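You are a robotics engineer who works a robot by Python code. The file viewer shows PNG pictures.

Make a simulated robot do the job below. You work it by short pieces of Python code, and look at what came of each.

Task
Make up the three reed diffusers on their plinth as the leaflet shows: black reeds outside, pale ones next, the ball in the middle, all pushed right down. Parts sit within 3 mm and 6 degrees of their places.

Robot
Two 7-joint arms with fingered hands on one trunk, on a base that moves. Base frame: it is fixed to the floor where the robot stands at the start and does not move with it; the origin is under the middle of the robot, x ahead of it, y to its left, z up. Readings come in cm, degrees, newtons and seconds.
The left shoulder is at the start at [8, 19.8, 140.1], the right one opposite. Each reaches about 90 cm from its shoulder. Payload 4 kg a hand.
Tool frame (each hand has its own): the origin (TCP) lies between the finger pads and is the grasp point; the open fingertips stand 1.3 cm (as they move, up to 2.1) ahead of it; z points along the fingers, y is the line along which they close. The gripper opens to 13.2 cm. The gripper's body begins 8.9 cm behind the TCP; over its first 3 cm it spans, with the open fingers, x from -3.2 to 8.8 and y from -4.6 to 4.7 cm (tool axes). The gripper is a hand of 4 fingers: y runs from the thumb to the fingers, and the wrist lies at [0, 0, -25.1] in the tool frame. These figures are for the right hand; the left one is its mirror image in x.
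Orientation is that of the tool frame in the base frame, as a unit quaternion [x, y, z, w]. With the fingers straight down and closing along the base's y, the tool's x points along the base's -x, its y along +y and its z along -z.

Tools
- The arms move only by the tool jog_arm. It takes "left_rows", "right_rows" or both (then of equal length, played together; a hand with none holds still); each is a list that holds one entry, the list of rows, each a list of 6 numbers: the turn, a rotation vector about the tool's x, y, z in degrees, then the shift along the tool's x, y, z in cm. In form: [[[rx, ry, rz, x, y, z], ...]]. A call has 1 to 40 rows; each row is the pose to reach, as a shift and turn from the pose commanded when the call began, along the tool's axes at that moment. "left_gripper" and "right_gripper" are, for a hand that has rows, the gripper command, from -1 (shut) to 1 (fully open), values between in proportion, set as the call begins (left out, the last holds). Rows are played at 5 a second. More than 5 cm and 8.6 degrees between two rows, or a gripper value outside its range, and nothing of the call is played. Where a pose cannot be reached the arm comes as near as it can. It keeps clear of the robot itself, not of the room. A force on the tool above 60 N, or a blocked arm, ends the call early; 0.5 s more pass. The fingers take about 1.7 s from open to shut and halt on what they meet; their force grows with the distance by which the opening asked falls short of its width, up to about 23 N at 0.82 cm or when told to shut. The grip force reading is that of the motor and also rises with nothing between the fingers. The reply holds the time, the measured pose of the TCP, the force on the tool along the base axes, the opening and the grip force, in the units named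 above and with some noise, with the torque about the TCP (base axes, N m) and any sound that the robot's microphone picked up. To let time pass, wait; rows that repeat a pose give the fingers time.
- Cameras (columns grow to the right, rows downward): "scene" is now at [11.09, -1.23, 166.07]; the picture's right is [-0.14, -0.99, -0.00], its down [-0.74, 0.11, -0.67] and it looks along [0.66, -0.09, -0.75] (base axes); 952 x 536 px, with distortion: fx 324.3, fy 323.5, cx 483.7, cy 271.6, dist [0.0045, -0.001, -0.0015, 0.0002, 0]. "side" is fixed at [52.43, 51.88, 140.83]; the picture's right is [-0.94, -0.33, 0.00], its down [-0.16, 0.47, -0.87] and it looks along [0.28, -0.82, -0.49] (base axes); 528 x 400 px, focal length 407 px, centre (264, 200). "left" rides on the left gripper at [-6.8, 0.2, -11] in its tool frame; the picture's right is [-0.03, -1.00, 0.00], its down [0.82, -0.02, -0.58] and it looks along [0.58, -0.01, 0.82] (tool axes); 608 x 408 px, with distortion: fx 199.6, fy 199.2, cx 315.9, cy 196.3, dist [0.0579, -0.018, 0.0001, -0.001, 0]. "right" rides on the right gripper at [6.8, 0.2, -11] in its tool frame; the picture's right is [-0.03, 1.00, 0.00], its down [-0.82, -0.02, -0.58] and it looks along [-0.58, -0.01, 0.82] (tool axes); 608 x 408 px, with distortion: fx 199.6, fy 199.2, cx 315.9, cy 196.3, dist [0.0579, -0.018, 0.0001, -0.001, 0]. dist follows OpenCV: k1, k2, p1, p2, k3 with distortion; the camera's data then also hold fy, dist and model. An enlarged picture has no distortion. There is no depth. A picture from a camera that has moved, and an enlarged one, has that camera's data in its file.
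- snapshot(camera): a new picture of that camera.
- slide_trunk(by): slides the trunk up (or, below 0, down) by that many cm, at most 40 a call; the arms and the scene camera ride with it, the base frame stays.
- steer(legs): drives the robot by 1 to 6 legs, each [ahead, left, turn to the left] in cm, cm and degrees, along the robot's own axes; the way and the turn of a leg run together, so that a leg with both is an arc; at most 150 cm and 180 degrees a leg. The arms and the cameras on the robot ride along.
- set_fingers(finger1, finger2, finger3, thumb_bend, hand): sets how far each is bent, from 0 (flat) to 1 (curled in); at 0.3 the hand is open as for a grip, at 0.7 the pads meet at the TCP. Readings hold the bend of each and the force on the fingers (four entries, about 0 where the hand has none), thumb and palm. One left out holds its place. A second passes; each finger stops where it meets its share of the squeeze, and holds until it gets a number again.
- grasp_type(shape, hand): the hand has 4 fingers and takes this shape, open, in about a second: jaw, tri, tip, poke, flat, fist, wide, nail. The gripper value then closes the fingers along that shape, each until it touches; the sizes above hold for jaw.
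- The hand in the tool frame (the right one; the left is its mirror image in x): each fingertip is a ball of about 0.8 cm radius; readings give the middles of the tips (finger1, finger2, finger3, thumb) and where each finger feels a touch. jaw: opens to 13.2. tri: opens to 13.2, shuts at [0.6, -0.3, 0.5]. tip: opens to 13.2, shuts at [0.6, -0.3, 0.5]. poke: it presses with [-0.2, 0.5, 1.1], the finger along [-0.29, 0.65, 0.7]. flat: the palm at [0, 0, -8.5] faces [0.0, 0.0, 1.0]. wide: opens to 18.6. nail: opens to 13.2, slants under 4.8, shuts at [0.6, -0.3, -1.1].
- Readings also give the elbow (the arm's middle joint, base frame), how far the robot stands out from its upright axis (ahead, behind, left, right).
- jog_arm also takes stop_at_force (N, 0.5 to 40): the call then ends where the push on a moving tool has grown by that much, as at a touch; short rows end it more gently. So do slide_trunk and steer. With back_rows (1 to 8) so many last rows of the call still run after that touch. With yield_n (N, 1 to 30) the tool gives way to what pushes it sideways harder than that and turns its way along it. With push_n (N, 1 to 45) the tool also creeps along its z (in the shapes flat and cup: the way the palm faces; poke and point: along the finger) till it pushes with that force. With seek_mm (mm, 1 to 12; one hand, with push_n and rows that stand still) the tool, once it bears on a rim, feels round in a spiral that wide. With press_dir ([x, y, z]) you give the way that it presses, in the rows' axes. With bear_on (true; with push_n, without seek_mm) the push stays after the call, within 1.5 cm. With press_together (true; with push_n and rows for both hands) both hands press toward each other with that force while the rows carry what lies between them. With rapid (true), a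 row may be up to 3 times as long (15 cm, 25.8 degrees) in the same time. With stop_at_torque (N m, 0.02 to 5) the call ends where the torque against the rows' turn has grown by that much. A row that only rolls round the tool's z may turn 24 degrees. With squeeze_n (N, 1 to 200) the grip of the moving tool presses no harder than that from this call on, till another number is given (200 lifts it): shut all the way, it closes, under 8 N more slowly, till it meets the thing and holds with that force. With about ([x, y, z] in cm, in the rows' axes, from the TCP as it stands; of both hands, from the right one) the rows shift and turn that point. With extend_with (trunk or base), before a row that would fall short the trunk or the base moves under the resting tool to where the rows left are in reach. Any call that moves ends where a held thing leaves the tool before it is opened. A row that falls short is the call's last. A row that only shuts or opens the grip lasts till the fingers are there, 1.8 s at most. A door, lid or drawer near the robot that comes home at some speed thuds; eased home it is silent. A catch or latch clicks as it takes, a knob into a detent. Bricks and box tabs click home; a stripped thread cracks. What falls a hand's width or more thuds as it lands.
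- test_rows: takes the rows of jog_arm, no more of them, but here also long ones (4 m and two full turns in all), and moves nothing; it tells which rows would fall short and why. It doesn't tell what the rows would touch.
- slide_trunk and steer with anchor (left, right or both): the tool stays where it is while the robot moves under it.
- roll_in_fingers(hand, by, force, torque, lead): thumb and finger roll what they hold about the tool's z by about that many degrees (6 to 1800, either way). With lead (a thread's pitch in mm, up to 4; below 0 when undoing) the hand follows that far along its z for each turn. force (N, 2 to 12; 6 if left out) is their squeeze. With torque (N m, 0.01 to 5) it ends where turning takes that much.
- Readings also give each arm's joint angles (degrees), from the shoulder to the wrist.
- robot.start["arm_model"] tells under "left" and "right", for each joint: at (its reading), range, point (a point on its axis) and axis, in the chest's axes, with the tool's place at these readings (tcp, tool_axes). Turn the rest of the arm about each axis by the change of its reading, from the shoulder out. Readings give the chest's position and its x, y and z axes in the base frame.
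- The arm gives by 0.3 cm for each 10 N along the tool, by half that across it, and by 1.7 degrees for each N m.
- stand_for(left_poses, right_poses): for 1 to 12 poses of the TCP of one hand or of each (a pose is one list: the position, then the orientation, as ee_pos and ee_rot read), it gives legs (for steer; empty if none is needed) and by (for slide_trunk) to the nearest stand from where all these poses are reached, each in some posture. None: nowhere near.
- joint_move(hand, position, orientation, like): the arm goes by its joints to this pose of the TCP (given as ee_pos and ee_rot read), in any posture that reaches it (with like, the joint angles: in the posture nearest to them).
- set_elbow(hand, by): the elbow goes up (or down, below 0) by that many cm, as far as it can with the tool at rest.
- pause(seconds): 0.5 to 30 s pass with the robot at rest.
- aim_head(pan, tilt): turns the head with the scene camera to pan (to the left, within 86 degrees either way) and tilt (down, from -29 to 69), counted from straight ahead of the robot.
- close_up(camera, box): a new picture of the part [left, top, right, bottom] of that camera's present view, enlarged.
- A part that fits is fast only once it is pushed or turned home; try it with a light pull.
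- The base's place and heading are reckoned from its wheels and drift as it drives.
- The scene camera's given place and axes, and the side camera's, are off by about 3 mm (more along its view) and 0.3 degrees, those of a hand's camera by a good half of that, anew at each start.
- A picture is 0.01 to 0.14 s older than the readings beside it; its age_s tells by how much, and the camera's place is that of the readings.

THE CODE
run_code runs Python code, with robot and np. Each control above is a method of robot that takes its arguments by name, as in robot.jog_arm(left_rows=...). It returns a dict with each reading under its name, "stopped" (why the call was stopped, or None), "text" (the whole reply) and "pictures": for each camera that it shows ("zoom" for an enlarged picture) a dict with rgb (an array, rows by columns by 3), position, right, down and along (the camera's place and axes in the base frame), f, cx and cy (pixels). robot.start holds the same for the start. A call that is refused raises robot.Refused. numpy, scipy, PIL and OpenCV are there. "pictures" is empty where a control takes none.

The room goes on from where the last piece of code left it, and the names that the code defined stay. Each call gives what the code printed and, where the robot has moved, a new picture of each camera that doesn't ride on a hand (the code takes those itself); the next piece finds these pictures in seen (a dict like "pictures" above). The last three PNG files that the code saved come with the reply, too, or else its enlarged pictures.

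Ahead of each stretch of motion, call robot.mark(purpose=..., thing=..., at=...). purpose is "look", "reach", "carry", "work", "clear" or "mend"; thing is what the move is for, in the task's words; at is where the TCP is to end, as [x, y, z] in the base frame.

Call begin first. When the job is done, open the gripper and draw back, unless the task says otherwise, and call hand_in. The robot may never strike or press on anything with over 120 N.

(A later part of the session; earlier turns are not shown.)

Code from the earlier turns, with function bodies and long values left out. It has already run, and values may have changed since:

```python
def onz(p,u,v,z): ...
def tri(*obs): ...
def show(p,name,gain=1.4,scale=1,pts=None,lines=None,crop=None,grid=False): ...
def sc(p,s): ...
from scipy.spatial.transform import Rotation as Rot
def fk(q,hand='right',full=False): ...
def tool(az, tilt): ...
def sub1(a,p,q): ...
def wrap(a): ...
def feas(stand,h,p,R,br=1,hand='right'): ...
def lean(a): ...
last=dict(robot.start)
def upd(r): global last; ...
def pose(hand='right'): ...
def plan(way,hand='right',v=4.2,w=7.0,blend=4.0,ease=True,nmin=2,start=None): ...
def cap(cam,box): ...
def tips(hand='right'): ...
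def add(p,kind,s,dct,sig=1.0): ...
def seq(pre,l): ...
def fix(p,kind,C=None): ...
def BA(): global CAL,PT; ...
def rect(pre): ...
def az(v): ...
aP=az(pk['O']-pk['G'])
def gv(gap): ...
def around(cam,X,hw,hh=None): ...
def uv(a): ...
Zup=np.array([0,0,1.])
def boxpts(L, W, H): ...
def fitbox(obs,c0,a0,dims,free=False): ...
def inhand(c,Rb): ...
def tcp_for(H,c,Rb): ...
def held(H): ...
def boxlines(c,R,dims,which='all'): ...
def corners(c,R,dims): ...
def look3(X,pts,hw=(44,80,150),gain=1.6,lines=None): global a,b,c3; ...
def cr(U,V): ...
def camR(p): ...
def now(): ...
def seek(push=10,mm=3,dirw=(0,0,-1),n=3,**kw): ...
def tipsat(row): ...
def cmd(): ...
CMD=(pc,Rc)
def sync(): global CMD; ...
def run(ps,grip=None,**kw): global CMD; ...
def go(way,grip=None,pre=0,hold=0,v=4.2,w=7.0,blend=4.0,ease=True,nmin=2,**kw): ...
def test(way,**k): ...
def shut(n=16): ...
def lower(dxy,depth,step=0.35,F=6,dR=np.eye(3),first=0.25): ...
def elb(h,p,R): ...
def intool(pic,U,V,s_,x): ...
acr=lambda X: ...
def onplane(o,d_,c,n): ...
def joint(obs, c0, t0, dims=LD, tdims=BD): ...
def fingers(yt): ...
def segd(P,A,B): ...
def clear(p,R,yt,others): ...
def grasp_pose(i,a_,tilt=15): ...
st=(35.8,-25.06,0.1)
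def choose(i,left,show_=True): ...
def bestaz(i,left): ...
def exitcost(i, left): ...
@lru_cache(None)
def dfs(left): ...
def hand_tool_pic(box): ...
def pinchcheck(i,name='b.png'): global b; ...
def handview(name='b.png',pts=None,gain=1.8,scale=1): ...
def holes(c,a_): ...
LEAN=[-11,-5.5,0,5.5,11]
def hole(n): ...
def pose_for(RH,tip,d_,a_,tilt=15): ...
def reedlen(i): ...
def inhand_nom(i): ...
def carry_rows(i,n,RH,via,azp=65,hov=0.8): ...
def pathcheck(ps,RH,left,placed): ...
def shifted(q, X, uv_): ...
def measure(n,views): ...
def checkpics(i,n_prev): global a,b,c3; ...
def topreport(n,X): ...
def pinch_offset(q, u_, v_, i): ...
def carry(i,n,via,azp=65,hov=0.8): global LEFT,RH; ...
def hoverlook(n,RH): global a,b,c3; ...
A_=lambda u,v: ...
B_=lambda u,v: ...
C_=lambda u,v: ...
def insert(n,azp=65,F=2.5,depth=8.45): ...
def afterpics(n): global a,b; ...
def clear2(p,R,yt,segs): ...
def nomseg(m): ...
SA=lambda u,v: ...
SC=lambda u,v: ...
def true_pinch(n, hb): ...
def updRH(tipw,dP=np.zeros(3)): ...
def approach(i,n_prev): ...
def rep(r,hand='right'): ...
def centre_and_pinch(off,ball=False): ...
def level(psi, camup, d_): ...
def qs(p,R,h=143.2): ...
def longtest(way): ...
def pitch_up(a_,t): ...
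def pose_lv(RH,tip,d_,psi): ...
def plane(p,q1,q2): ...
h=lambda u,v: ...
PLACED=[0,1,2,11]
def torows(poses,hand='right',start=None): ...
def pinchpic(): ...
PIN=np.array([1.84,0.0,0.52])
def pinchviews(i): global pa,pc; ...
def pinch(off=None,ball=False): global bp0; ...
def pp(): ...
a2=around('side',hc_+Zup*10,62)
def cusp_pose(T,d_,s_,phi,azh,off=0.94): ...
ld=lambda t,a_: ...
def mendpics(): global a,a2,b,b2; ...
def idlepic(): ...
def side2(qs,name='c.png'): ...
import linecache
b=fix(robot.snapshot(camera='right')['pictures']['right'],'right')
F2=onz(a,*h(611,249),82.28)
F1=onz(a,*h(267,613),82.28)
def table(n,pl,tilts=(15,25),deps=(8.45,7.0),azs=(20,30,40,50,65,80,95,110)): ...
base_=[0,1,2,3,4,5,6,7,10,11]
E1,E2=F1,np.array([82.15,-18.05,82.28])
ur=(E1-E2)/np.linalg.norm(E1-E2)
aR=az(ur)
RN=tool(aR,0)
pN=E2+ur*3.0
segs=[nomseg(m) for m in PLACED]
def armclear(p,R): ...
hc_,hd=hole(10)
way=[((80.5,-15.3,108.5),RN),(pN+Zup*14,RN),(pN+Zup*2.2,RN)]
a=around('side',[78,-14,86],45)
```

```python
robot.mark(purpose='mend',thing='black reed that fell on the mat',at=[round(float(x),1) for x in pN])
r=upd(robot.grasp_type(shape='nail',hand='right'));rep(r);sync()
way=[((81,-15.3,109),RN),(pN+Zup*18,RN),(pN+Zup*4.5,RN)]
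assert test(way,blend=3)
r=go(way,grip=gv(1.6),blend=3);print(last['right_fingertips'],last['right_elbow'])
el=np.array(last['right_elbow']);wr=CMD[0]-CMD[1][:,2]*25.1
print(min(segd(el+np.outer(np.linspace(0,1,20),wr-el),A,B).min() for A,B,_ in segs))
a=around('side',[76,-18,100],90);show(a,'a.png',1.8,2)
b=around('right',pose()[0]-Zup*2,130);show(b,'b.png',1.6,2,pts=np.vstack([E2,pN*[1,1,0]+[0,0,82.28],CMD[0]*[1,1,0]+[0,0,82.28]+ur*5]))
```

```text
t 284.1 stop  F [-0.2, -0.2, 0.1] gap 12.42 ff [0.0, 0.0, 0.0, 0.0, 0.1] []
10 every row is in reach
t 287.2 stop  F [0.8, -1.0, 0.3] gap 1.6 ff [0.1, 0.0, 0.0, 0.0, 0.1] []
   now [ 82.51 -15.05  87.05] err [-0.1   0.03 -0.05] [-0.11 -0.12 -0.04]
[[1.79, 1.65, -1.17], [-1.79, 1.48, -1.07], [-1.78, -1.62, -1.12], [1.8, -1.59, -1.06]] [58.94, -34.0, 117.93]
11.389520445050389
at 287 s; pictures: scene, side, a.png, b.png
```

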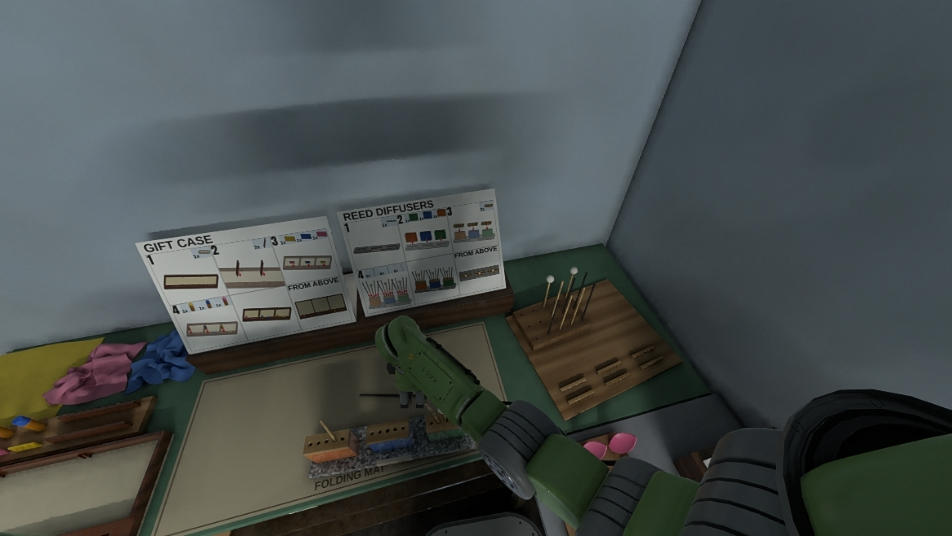

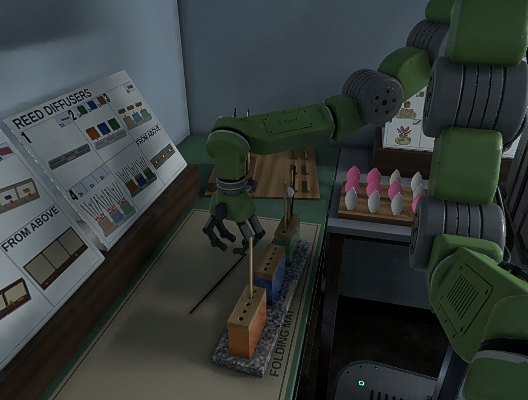

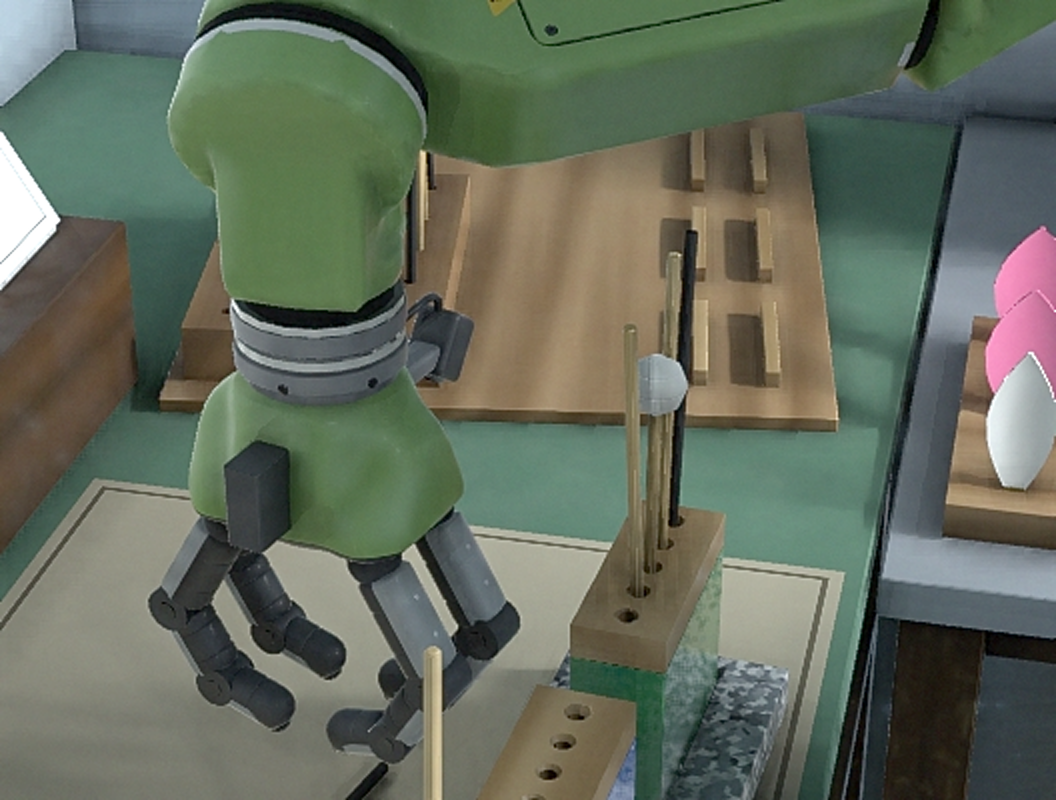

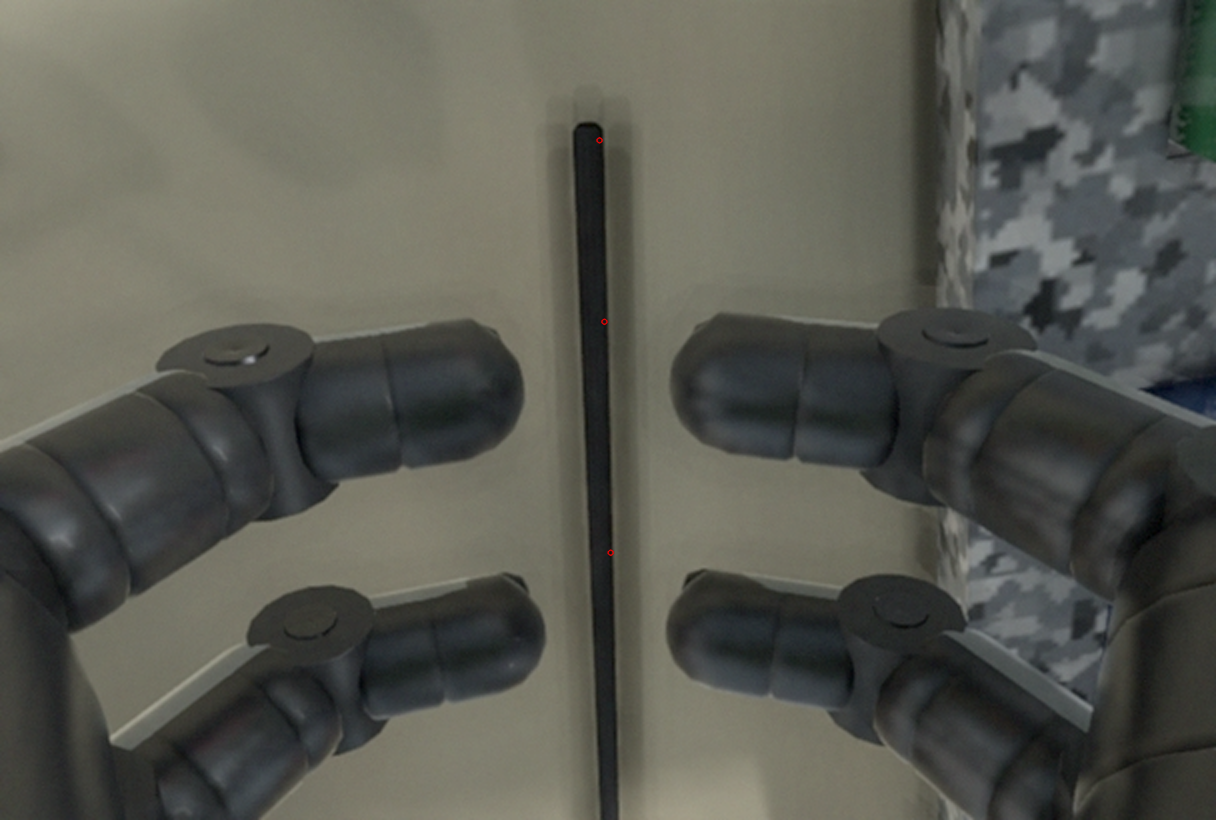

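```python
p,R=CMD;pq=p+R@[0,-0.05,0];pq[2]=82.1
go([(pq,R)],v=1.5,nmin=3)
r=run([CMD]*4,push_n=3);print(CMD[0],last['right_elbow'])
r=run([CMD]*5,grip=-1,squeeze_n=4,push_n=3);print(CMD[0],last['right_fingertips'],last['right_gripper_force'],r.get('right_touch'))
ff=last['right_finger forces']
if max(ff[:3])>2:
    p,R=CMD
    r=run([(p+Zup*z,R) for z in (0.8,1.6,2.4,3.2)])
    print(last['right_fingertips'],r.get('right_touch'))
b=around('right',pose()[0],130);show(b,'b.png',1.6,1)
a=fix(cap('side',[165,220,285,341]),'side');show(a,'a.png',1.8,2)
c3=around('scene',pose()[0]+ur*8,60);show(c3,'c.png',1.8,1)
```

```text
t 288.8 stop  F [0.3, -0.1, 0.6] gap 1.6 ff [0.0, 0.0, 0.0, 0.0, 0.1] []
   now [ 82.75 -15.07  82.04] err [ 0.09  0.02 -0.06] [-0.01 -0.04 -0.06]
t 289.8 stop  F [0.4, -0.6, 3.3] gap 1.6 ff [1.4, 0.8, 1.0, 0.1, 0.4] []
   now [ 82.59 -15.11  81.62] err [-0.05 -0.01  0.12] [ 0.   -0.06 -0.04]
[ 82.64 -15.11  81.5 ] [60.04, -33.03, 117.57]
t 291.0 stop  F [-0.3, 1.1, 2.5] gap 0.18 ff [2.4, 2.3, 3.8, 0.1, 1.2] []
   now [ 82.58 -15.08  81.58] err [-0.09  0.01  0.01] [ 0.01 -0.04 -0.05]
[ 82.67 -15.09  81.57] [[1.81, 0.68, -1.25], [-1.82, 0.86, -1.22], [-1.78, -0.79, -1.17], [1.89, -0.8, -1.2]] 3.6 [[1.79, 0.18, -0.72], [-1.94, 0.26, -0.69], [-1.83, -0.19, -0.72], [1.89, -0.17, -0.74]]
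t 292.2 stop  F [0.6, 0.0, 0.0] gap 0.14 ff [2.3, 2.6, 3.3, 0.0, 1.8] []
   now [ 82.59 -15.23  84.83] err [-0.08 -0.13  0.06] [ 0.07 -0.16  0.03]
[[1.88, 0.66, -1.08], [-1.86, 0.83, -1.07], [-1.78, -0.79, -1.17], [1.79, -0.88, -1.1]] [[1.6, 0.06, -0.7], [-1.88, 0.17, -0.59], [-1.7, -0.22, -0.58], [2.09, -0.29, -0.61]]
at 292 s; pictures: scene, side, b.png, a.png, c.png
```

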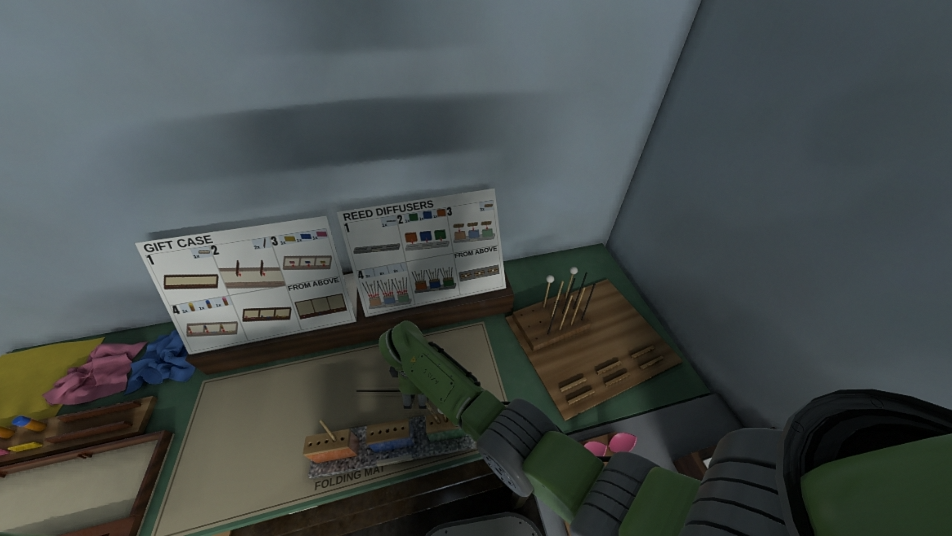

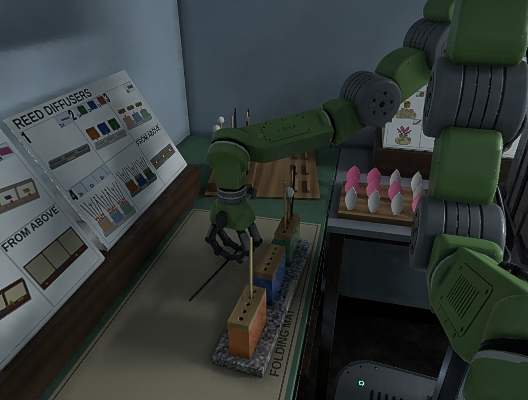

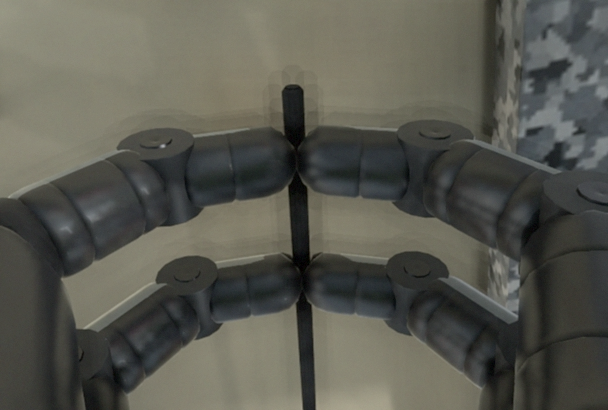

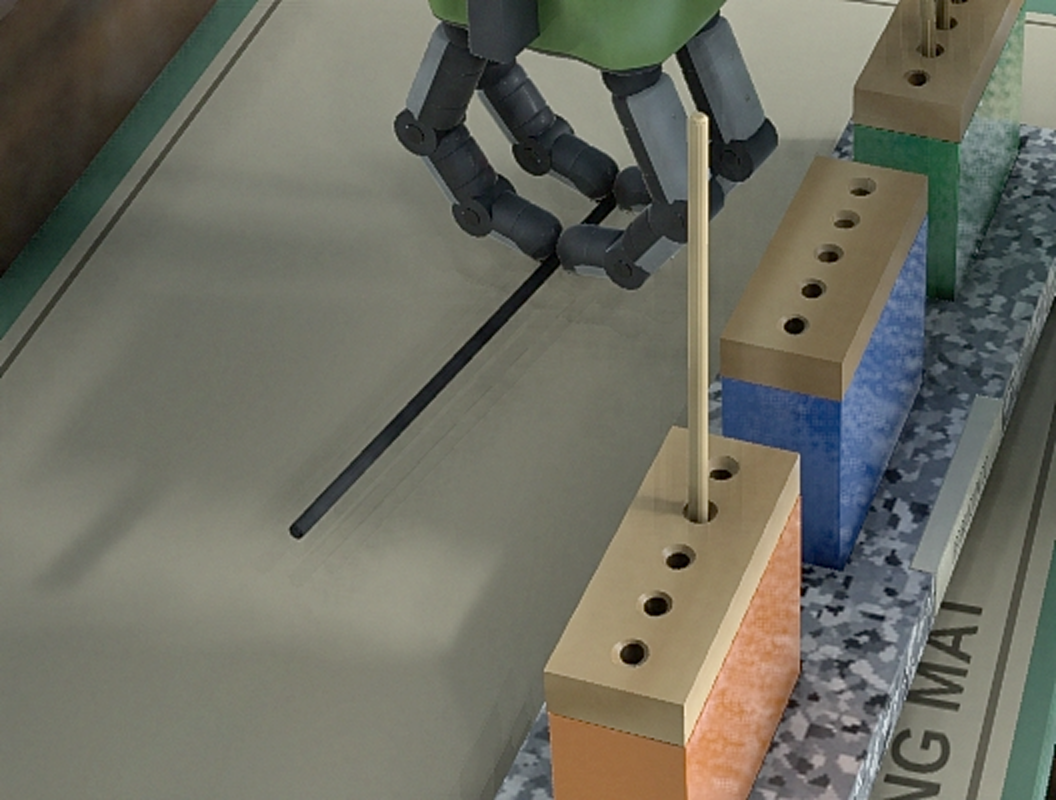

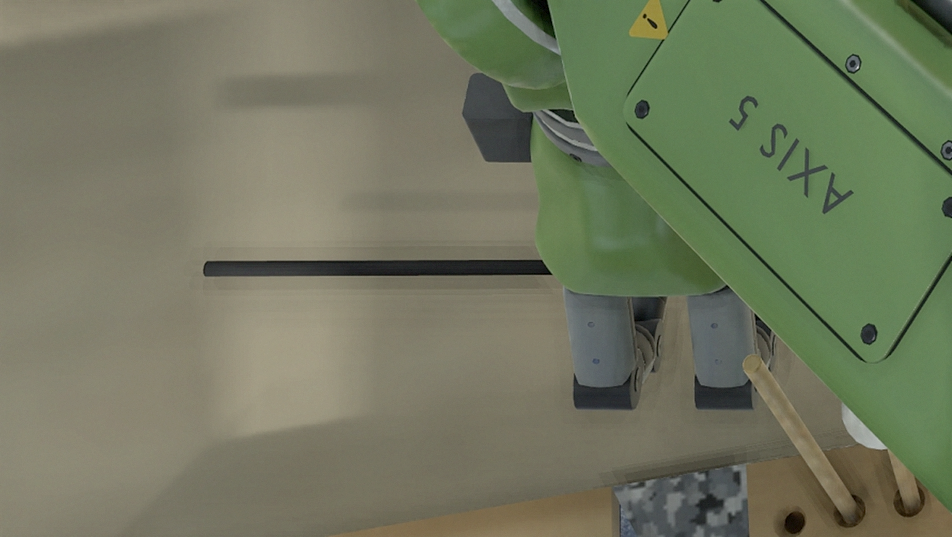

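```python
X,e=tri(sc(a,2)(295,532),(c3,204,269));p,R=CMD;t_=R.T@(X-p);print(X,e,t_)
PN=np.array([0,-0.03,-0.55]);RH=(t_,(PN-t_)/np.linalg.norm(PN-t_))
n=10;hc_,hd=hole(10);PSI=47
way=[(CMD[0]+Zup*7+[1,0,0],CMD[1]),((87,-13.5,102),tool(aR+28,-15)),((87,-8,109),tool(aR+88,-52)),pose_lv(RH,hc_+[5,-2,4],hd,PSI-8),pose_lv(RH,hc_+hd*3.2,hd,PSI),pose_lv(RH,hc_+hd*1.2,hd,PSI)]
ps=plan(way,start=CMD,blend=2.5,v=3.8,w=7.2)
segs=[nomseg(m) for m in PLACED];rows_=[]
for p,R in ps:
    tip=p+R@RH[0];P=tip+np.outer(np.linspace(0,20,21),R@RH[1]);mg,q=feas(st,143.2,p,R);J=fk(q,full=True)[2]+[36.2,-25.26,143.2]
    arm=np.vstack([J[3]+np.outer(np.linspace(0,1,9),J[5]-J[3]),J[5]+np.outer(np.linspace(0,.65,6),p-J[5])])
    rows_.append([*tip,min(segd(P,A,B).min() for A,B,_ in segs),min(segd(arm,A,B).min() for A,B,_ in segs),clear2(p,R,1.5,segs),*q[4:]])
print(np.round(rows_).astype(int))
print(len(ps),robot.test_rows(right_rows=torows(ps,start=CMD))['text'].split('\n')[0])
```

```text
[85.03  1.51 85.46] [0.05, 0.05] [-16.76   0.23  -0.69]
[[ 85   2  87  11  10   6 145 110  11]
 [ 86   2  89  11  11   6 141 117   7]
 [ 86   2  93  11  12   6 135 125   1]
 [ 85   2  94  12  13   7 130 130  -7]
 [ 84   2  95  12  14   8 127 128 -12]
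 [ 83   2  97  11  15   9 125 127 -17]
 [ 82   2  98  10  17   9 120 130 -25]
 [ 80   2  98   9  17   9 115 131 -30]
 [ 79   1  98   7  18   9 113 128 -32]
 [ 78   1  97   7  18   9 109 127 -36]
 [ 77   0  97   6  18   9 106 126 -40]
 [ 77  -1  97   6  18   9 103 124 -44]
 [ 76  -2  97   6  17   9 101 121 -47]
 [ 76  -3  96   7  17   9 100 118 -50]
 [ 76  -4  96   8  17   9  99 114 -53]
 [ 76  -5  96   9  17   9  95 116 -63]
 [ 76  -6  96  10  16   9  96 111 -66]
 [ 76  -6  96  10  16   9  98 103 -63]
 [ 76  -6  95   9  15   9 100  96 -59]
 [ 76  -5  95   9  15   9 102  86 -54]
 [ 76  -5  95   9  14   9 104  77 -49]
 [ 76  -4  95   8  14   9 104  67 -42]
 [ 77  -4  95   8  13   8 103  57 -35]
 [ 77  -3  95   7  13   8 100  46 -26]
 [ 77  -2  95   7  12   7  93  37 -14]
 [ 77  -1  95   6  12   7  80  28   3]
 [ 74   0  95   3  12   7  70  25  14]
 [ 72   1  94   2  13   5  63  24  22]
 [ 72   1  93   2  12   4  57  25  28]]
29 every row is in reach
at 292 s; pictures: scene, side
```

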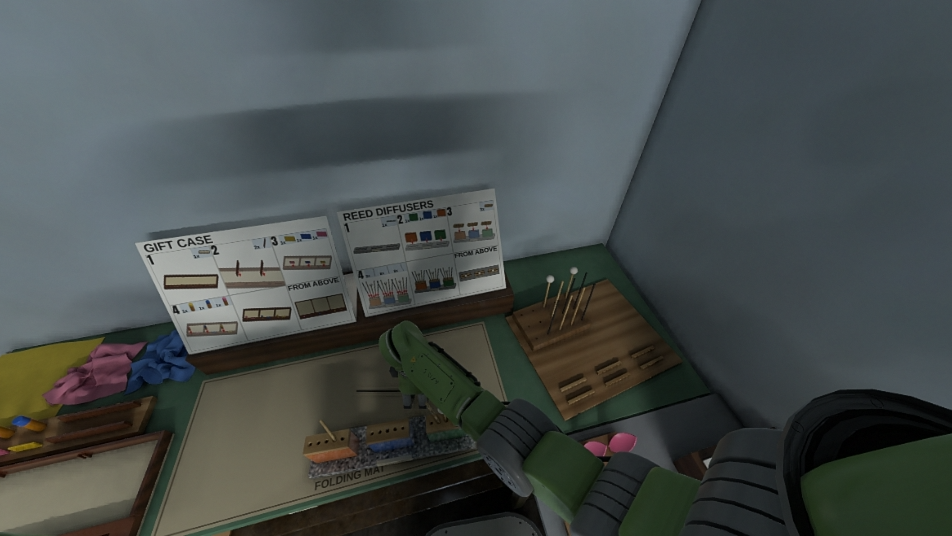

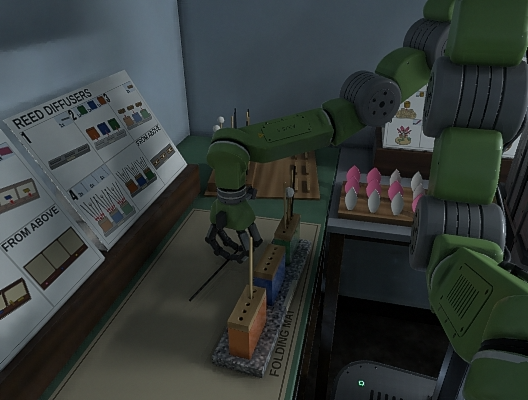

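```python
ps=ps[:-3]+[pose_lv(RH,hc_+np.array(o)+hd*s_,hd,PSI-dp) for o,s_,dp in (([3.0,-1.0,0],3.5,5),([1.3,-0.5,0],3.0,2.5),([0.35,-0.15,0],2.3,0.7),([0,0,0],1.6,0),([0,0,0],1.2,0))]
assert 'every row' in robot.test_rows(right_rows=torows(ps,start=CMD))['text']
robot.mark(purpose='carry',thing='recovered black reed into the right outer hole of the orange diffuser',at=[round(float(x),1) for x in pose_lv(RH,hc_-hd*8.4,hd,PSI)[0]])
r=run(ps);print(last['right_joint angles'],r.get('right_touch'))
def lvpics():
    global a,a2,c3
    a=around('side',hc_+Zup*2,22);c3=around('scene',hc_+Zup*2,40);a2=around('side',hc_+Zup*10,70)
    tipw=CMD[0]+CMD[1]@RH[0];L=[(tipw,tipw+CMD[1]@RH[1]*20)]
    show(a,'a.png',1.8,2,pts=[hole(k)[0] for k in range(10,15)]+[tipw])
    show(a2,'b.png',1.8,1,pts=[hole(k)[0] for k in range(10,15)],lines=L)
    show(c3,'c.png',1.8,1,pts=[hole(k)[0] for k in range(10,15)]+[tipw])
lvpics()
```

```text
t 299.6 stop  F [0.7, 0.3, -0.3] gap 0.07 ff [1.3, 2.7, 2.5, 0.0, 1.2] []
   now [ 72.72  -1.78 109.48] err [ 0.41 -0.03  0.16] [0.09 0.27 0.17]
[-66.8, -27.0, 31.9, 80.2, 49.7, 27.8, 34.5] [[1.84, 0.1, -0.43], [-1.79, 0.18, -0.44], [-1.82, -0.15, -0.53], [1.84, -0.29, -0.52]]
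at 300 s; pictures: scene, side, a.png, b.png, c.png
```

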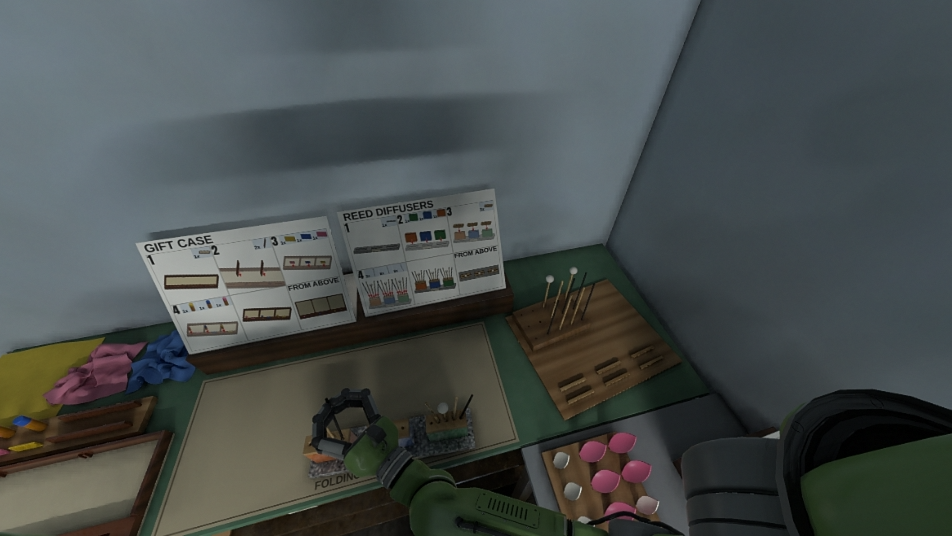

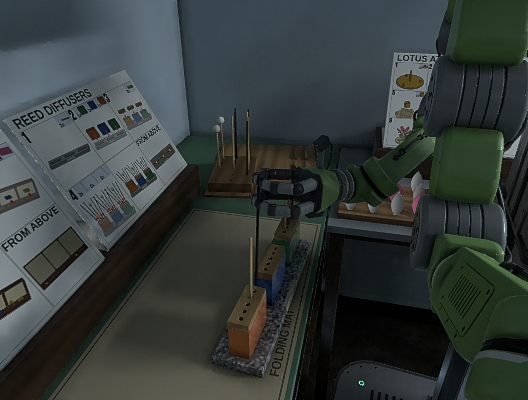

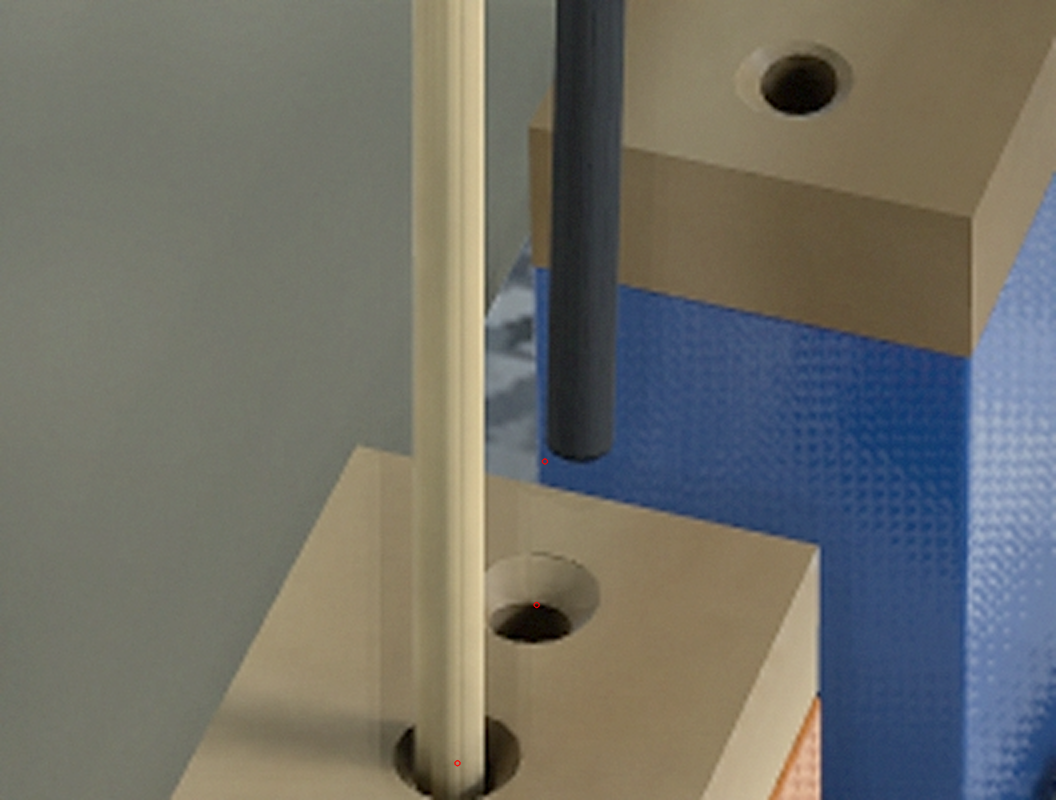

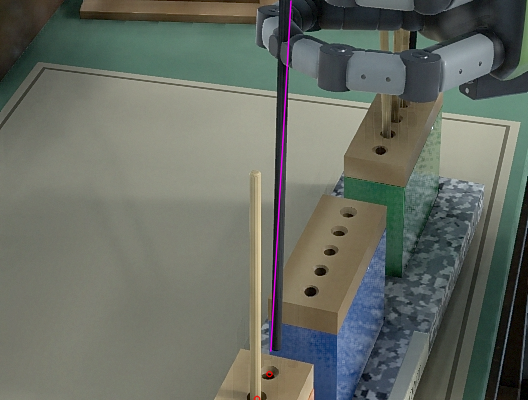

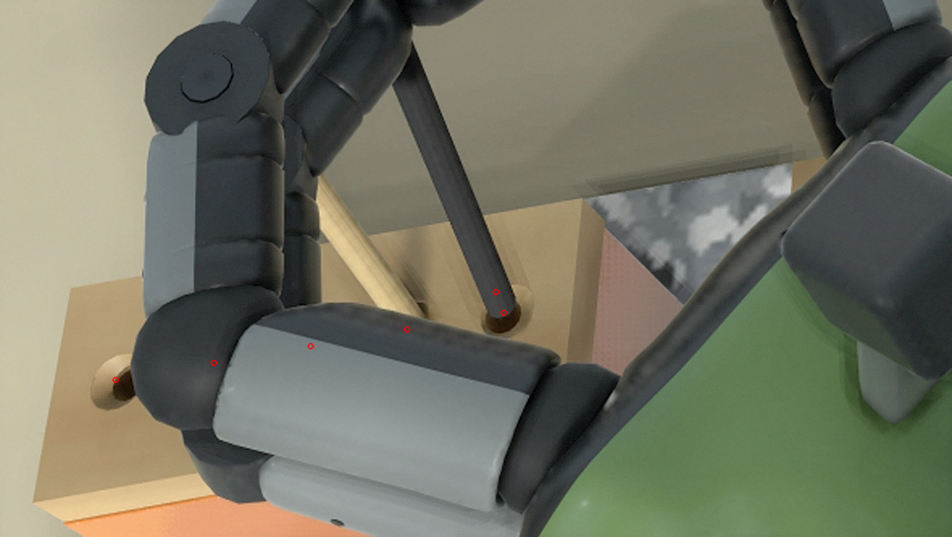

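```python
def reloff(views):
    X,e=tri(*[(shifted(q,hc_,h_) if h_ is not None else q,*t_) for q,t_,h_ in views])
    v=X-hc_;hh=v@hd;off=v-hd*hh;print('height',round(hh,2),'off',off,e);return hh,off
hh,off=reloff([(a,h(580,447),h(537,597)),(c3,(500,302),(507,311))])
assert np.linalg.norm(off)<0.7 and hh>0.7
p,R=CMD
r=run([(p-off*0.8-hd*0.1,R),(p-off-hd*(hh-0.45)*0.6,R),(p-off-hd*(hh-0.45),R)])
lvpics()
```

```text
height 1.29 off [-0.24 -0.05 -0.01] [0.01, 0.01]
t 300.7 stop  F [0.5, 0.3, -0.1] gap 0.05 ff [2.0, 2.7, 2.8, 0.1, 1.7] []
   now [ 72.77  -1.68 108.44] err [ 0.23 -0.14 -0.06] [0.03 0.27 0.28]
at 301 s; pictures: scene, side, a.png, b.png, c.png
```

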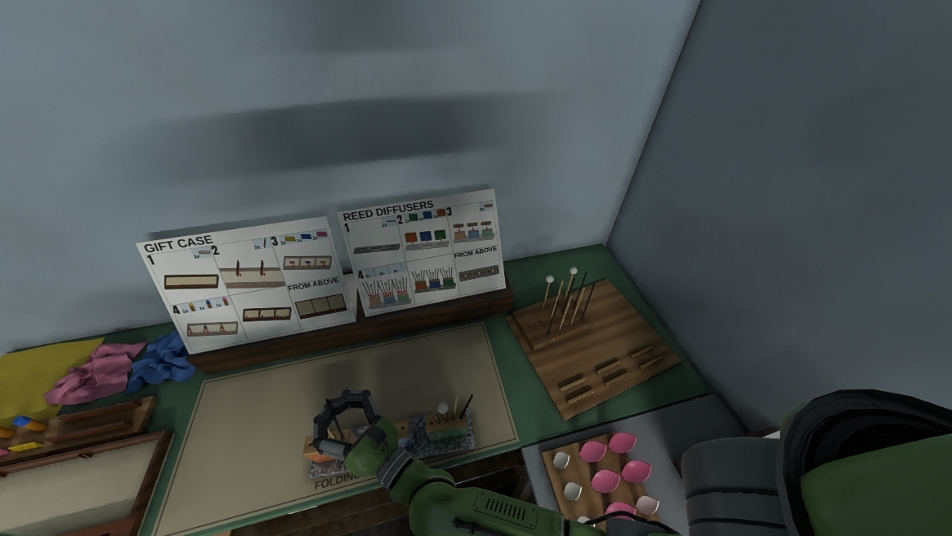

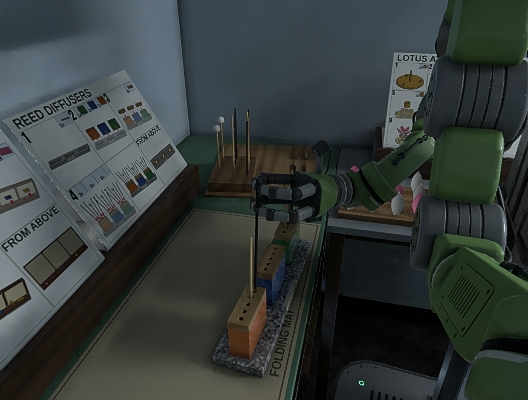

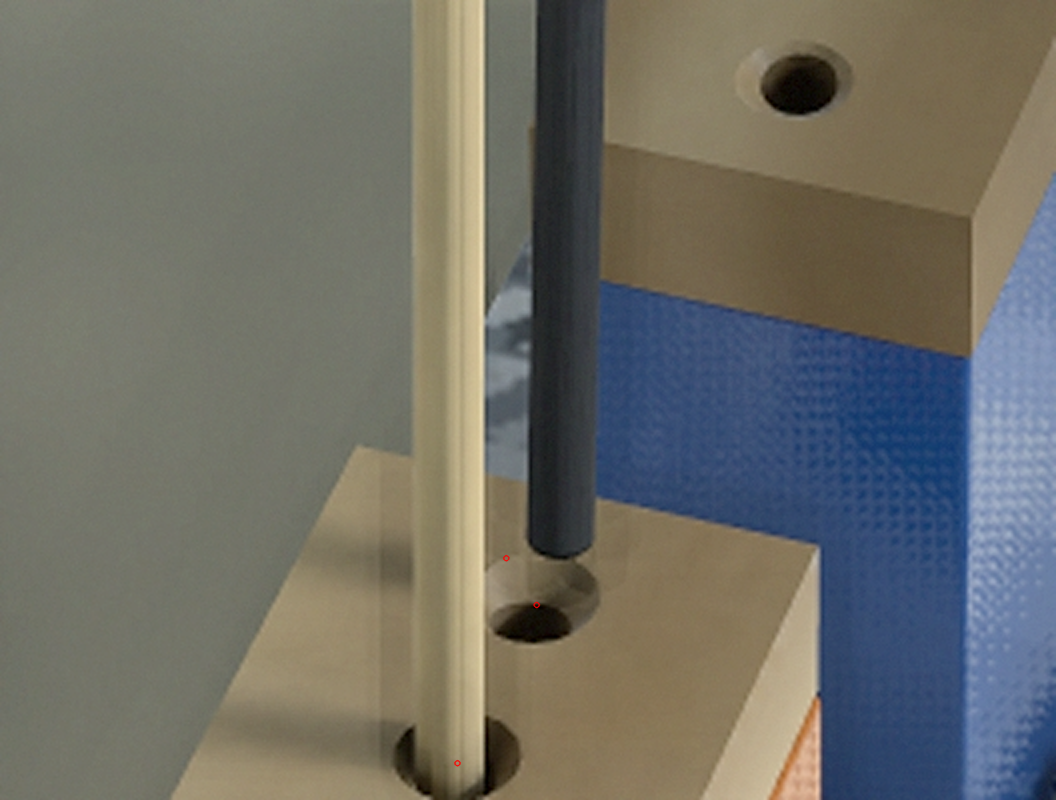

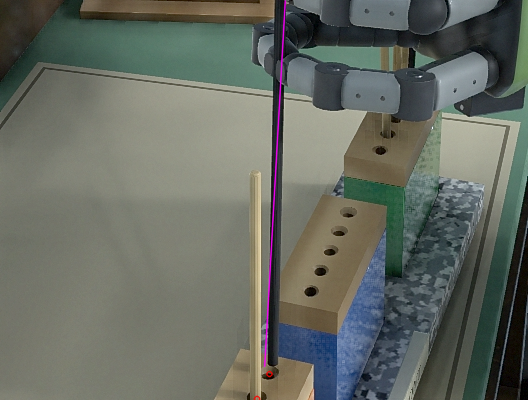

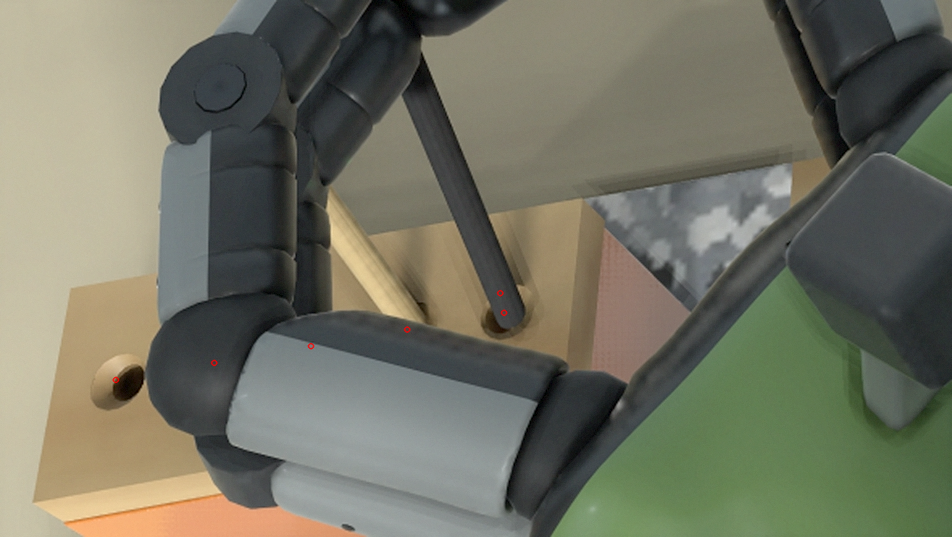

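```python
hh,off=reloff([(a,h(561,543),h(537,597)),(c3,(509,314),(507,311))])
assert np.linalg.norm(off)<0.25
p0,R0=CMD
ps=[(p0-off*1.1-hd*s,R0) for s in (0.05,0.3,0.7,1.1,1.6)]
s_end=hh+8.45
ps+=[(p0-off*1.1-hd*s,R0) for s in list(np.arange(2.1,s_end-0.6,0.5))+[s_end-0.3,s_end]]
r=run(ps,stop_at_force=2.5);print(r.get('right_touch'),(p0-CMD[0])@hd-hh)
a2=around('side',hc_+Zup*6,60)
show(a2,'a.png',1.8,2,pts=[hc_+hd*11.5],lines=[(hc_,hc_+hd*11.5)])
c3=around('scene',hc_+Zup*6,60);show(c3,'c.png',1.8,1,pts=[hc_+hd*11.5])
```

```text
height 0.42 off [-0.15 -0.1  -0.02] [0.03, 0.03]
t 305.5 stop stopped in row 20 (right hand): the forc F [0.4, 0.0, -0.6] gap 0.05 ff [2.4, 2.7, 3.5, 0.0, 2.3] []
   now [ 72.92   0.28 100.02] err [ 0.28  0.13 -0.1 ] [-0.03  0.34  0.34]
[[1.98, 0.19, -0.42], [-1.74, 0.26, -0.59], [-1.83, -0.17, -0.56], [1.74, -0.3, -0.51]] 8.133867382399044
at 306 s; pictures: scene, side, a.png, c.png
```

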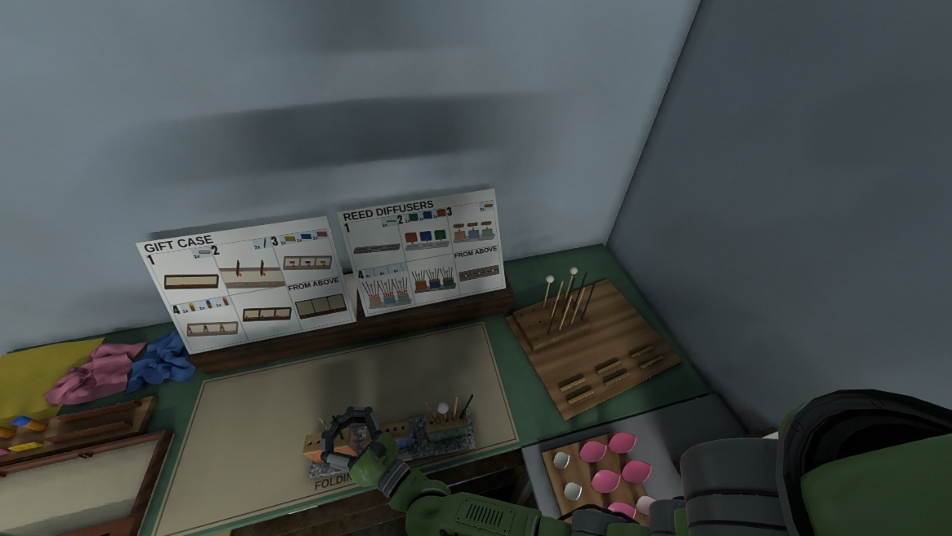

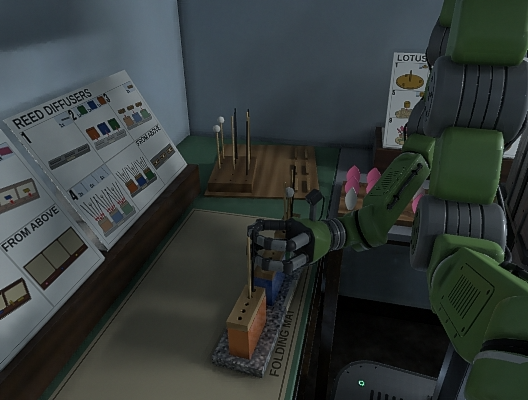

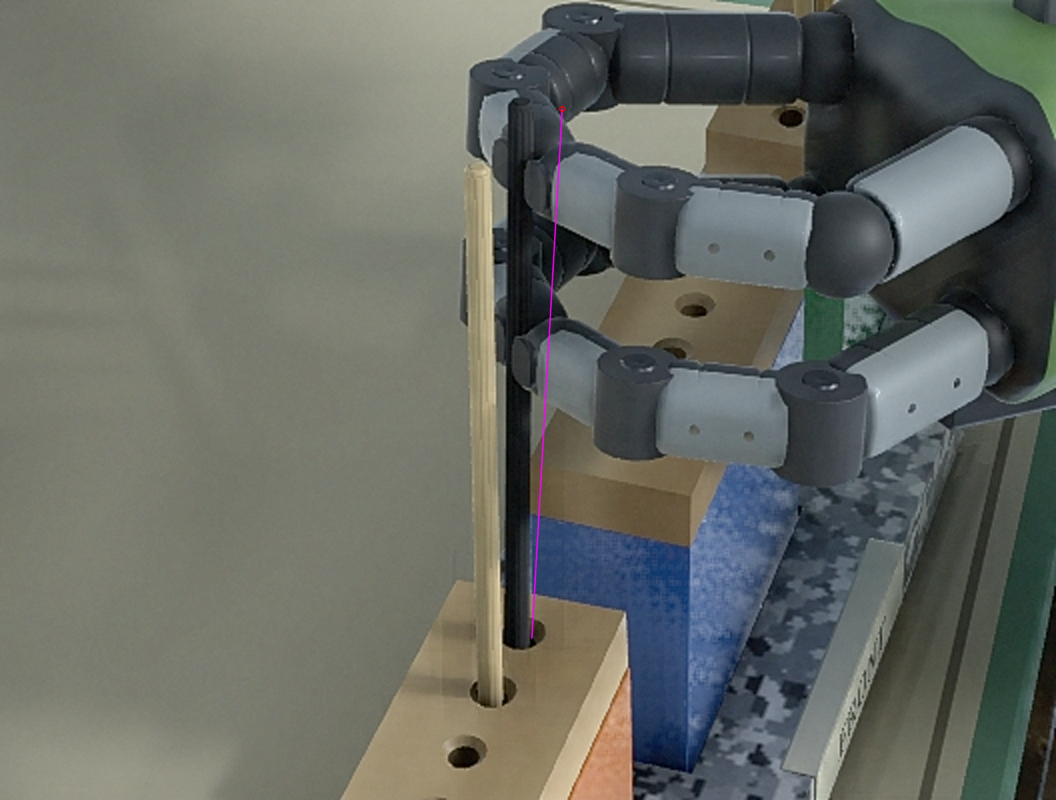

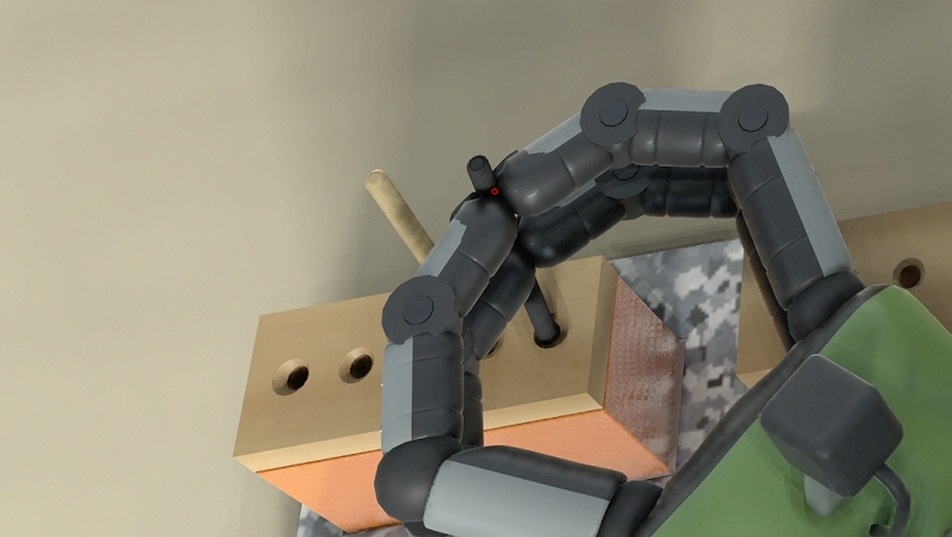

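```python
X,e=tri(sc(a2,2)(521,103),(c3,478,164));topreport(10,X)
v=X-hc_;lat=v-hd*(v@hd);print(lat)
p,R=CMD;k_=(p+R@[-1.8,0,-.5]-hc_)@hd
rv=np.cross(v/np.linalg.norm(v),hd);Q=Rot.from_rotvec(rv*0.85).as_matrix();piv=hc_-hd*0.8
p1=piv+Q@(p-piv)-hd*0.15;R1=Q@R;print(p1-p)
run([((p+p1)/2,Rot.from_rotvec(rv*0.42).as_matrix()@R),(p1,R1)])
p,R=CMD
robot.mark(purpose='clear',thing='black reed in the orange lid',at=[round(float(x),1) for x in p+Zup*3-R[:,2]*4.5])
run([CMD]*2,grip=gv(1.3))
run([(p-R[:,2]*0.8,R),(p-R[:,2]*2.5+Zup*0.8,R),(p-R[:,2]*4+Zup*2.2,R),(p-R[:,2]*4.5+Zup*3,R)])
r=upd(robot.grasp_type(shape='tip',hand='right'));rep(r);sync()
PLACED.append(10)
a=around('side',hc_+Zup*6,55);c3=around('scene',hc_+Zup*6,80)
tops=[hole(m)[0]+hole(m)[1]*11.5 for m in (10,11)]
show(a,'a.png',1.8,2,pts=tops);show(c3,'c.png',1.8,1,pts=tops)
```

```text
10 top [ 72.53  -0.48 103.12] out 11.68 lean fan -8.9 (nom -11 ) lean out 3.2 dev 3.8
[0.64 0.44 0.08]
[-0.44 -0.28 -0.17]
t 306.2 stop  F [-0.6, 0.6, 0.3] gap 0.05 ff [2.6, 2.2, 3.8, 0.0, 2.0] []
   now [ 72.28  -0.17 100.06] err [ 0.08 -0.05  0.12] [-0.14  0.15  0.23]
t 307.7 stop  F [0.4, 0.0, -0.7] gap 1.2 ff [0.0, 0.1, 0.0, 0.0, 0.0] []
   now [ 72.32  -0.17 100.11] err [ 0.12 -0.04  0.17] [-0.14  0.07  0.22]
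t 308.8 stop  F [-0.5, 0.3, 0.0] gap 1.2 ff [0.0, 0.1, 0.0, 0.1, 0.0] []
   now [ 69.31  -3.15 102.24] err [0.18 0.14 0.19] [-0.29  0.17  0.31]
t 309.7 stop  F [0.0, -0.2, 0.4] gap 12.5 ff [0.1, 0.1, 0.0, 0.0, 0.0] []
at 310 s; pictures: scene, side, a.png, c.png
```

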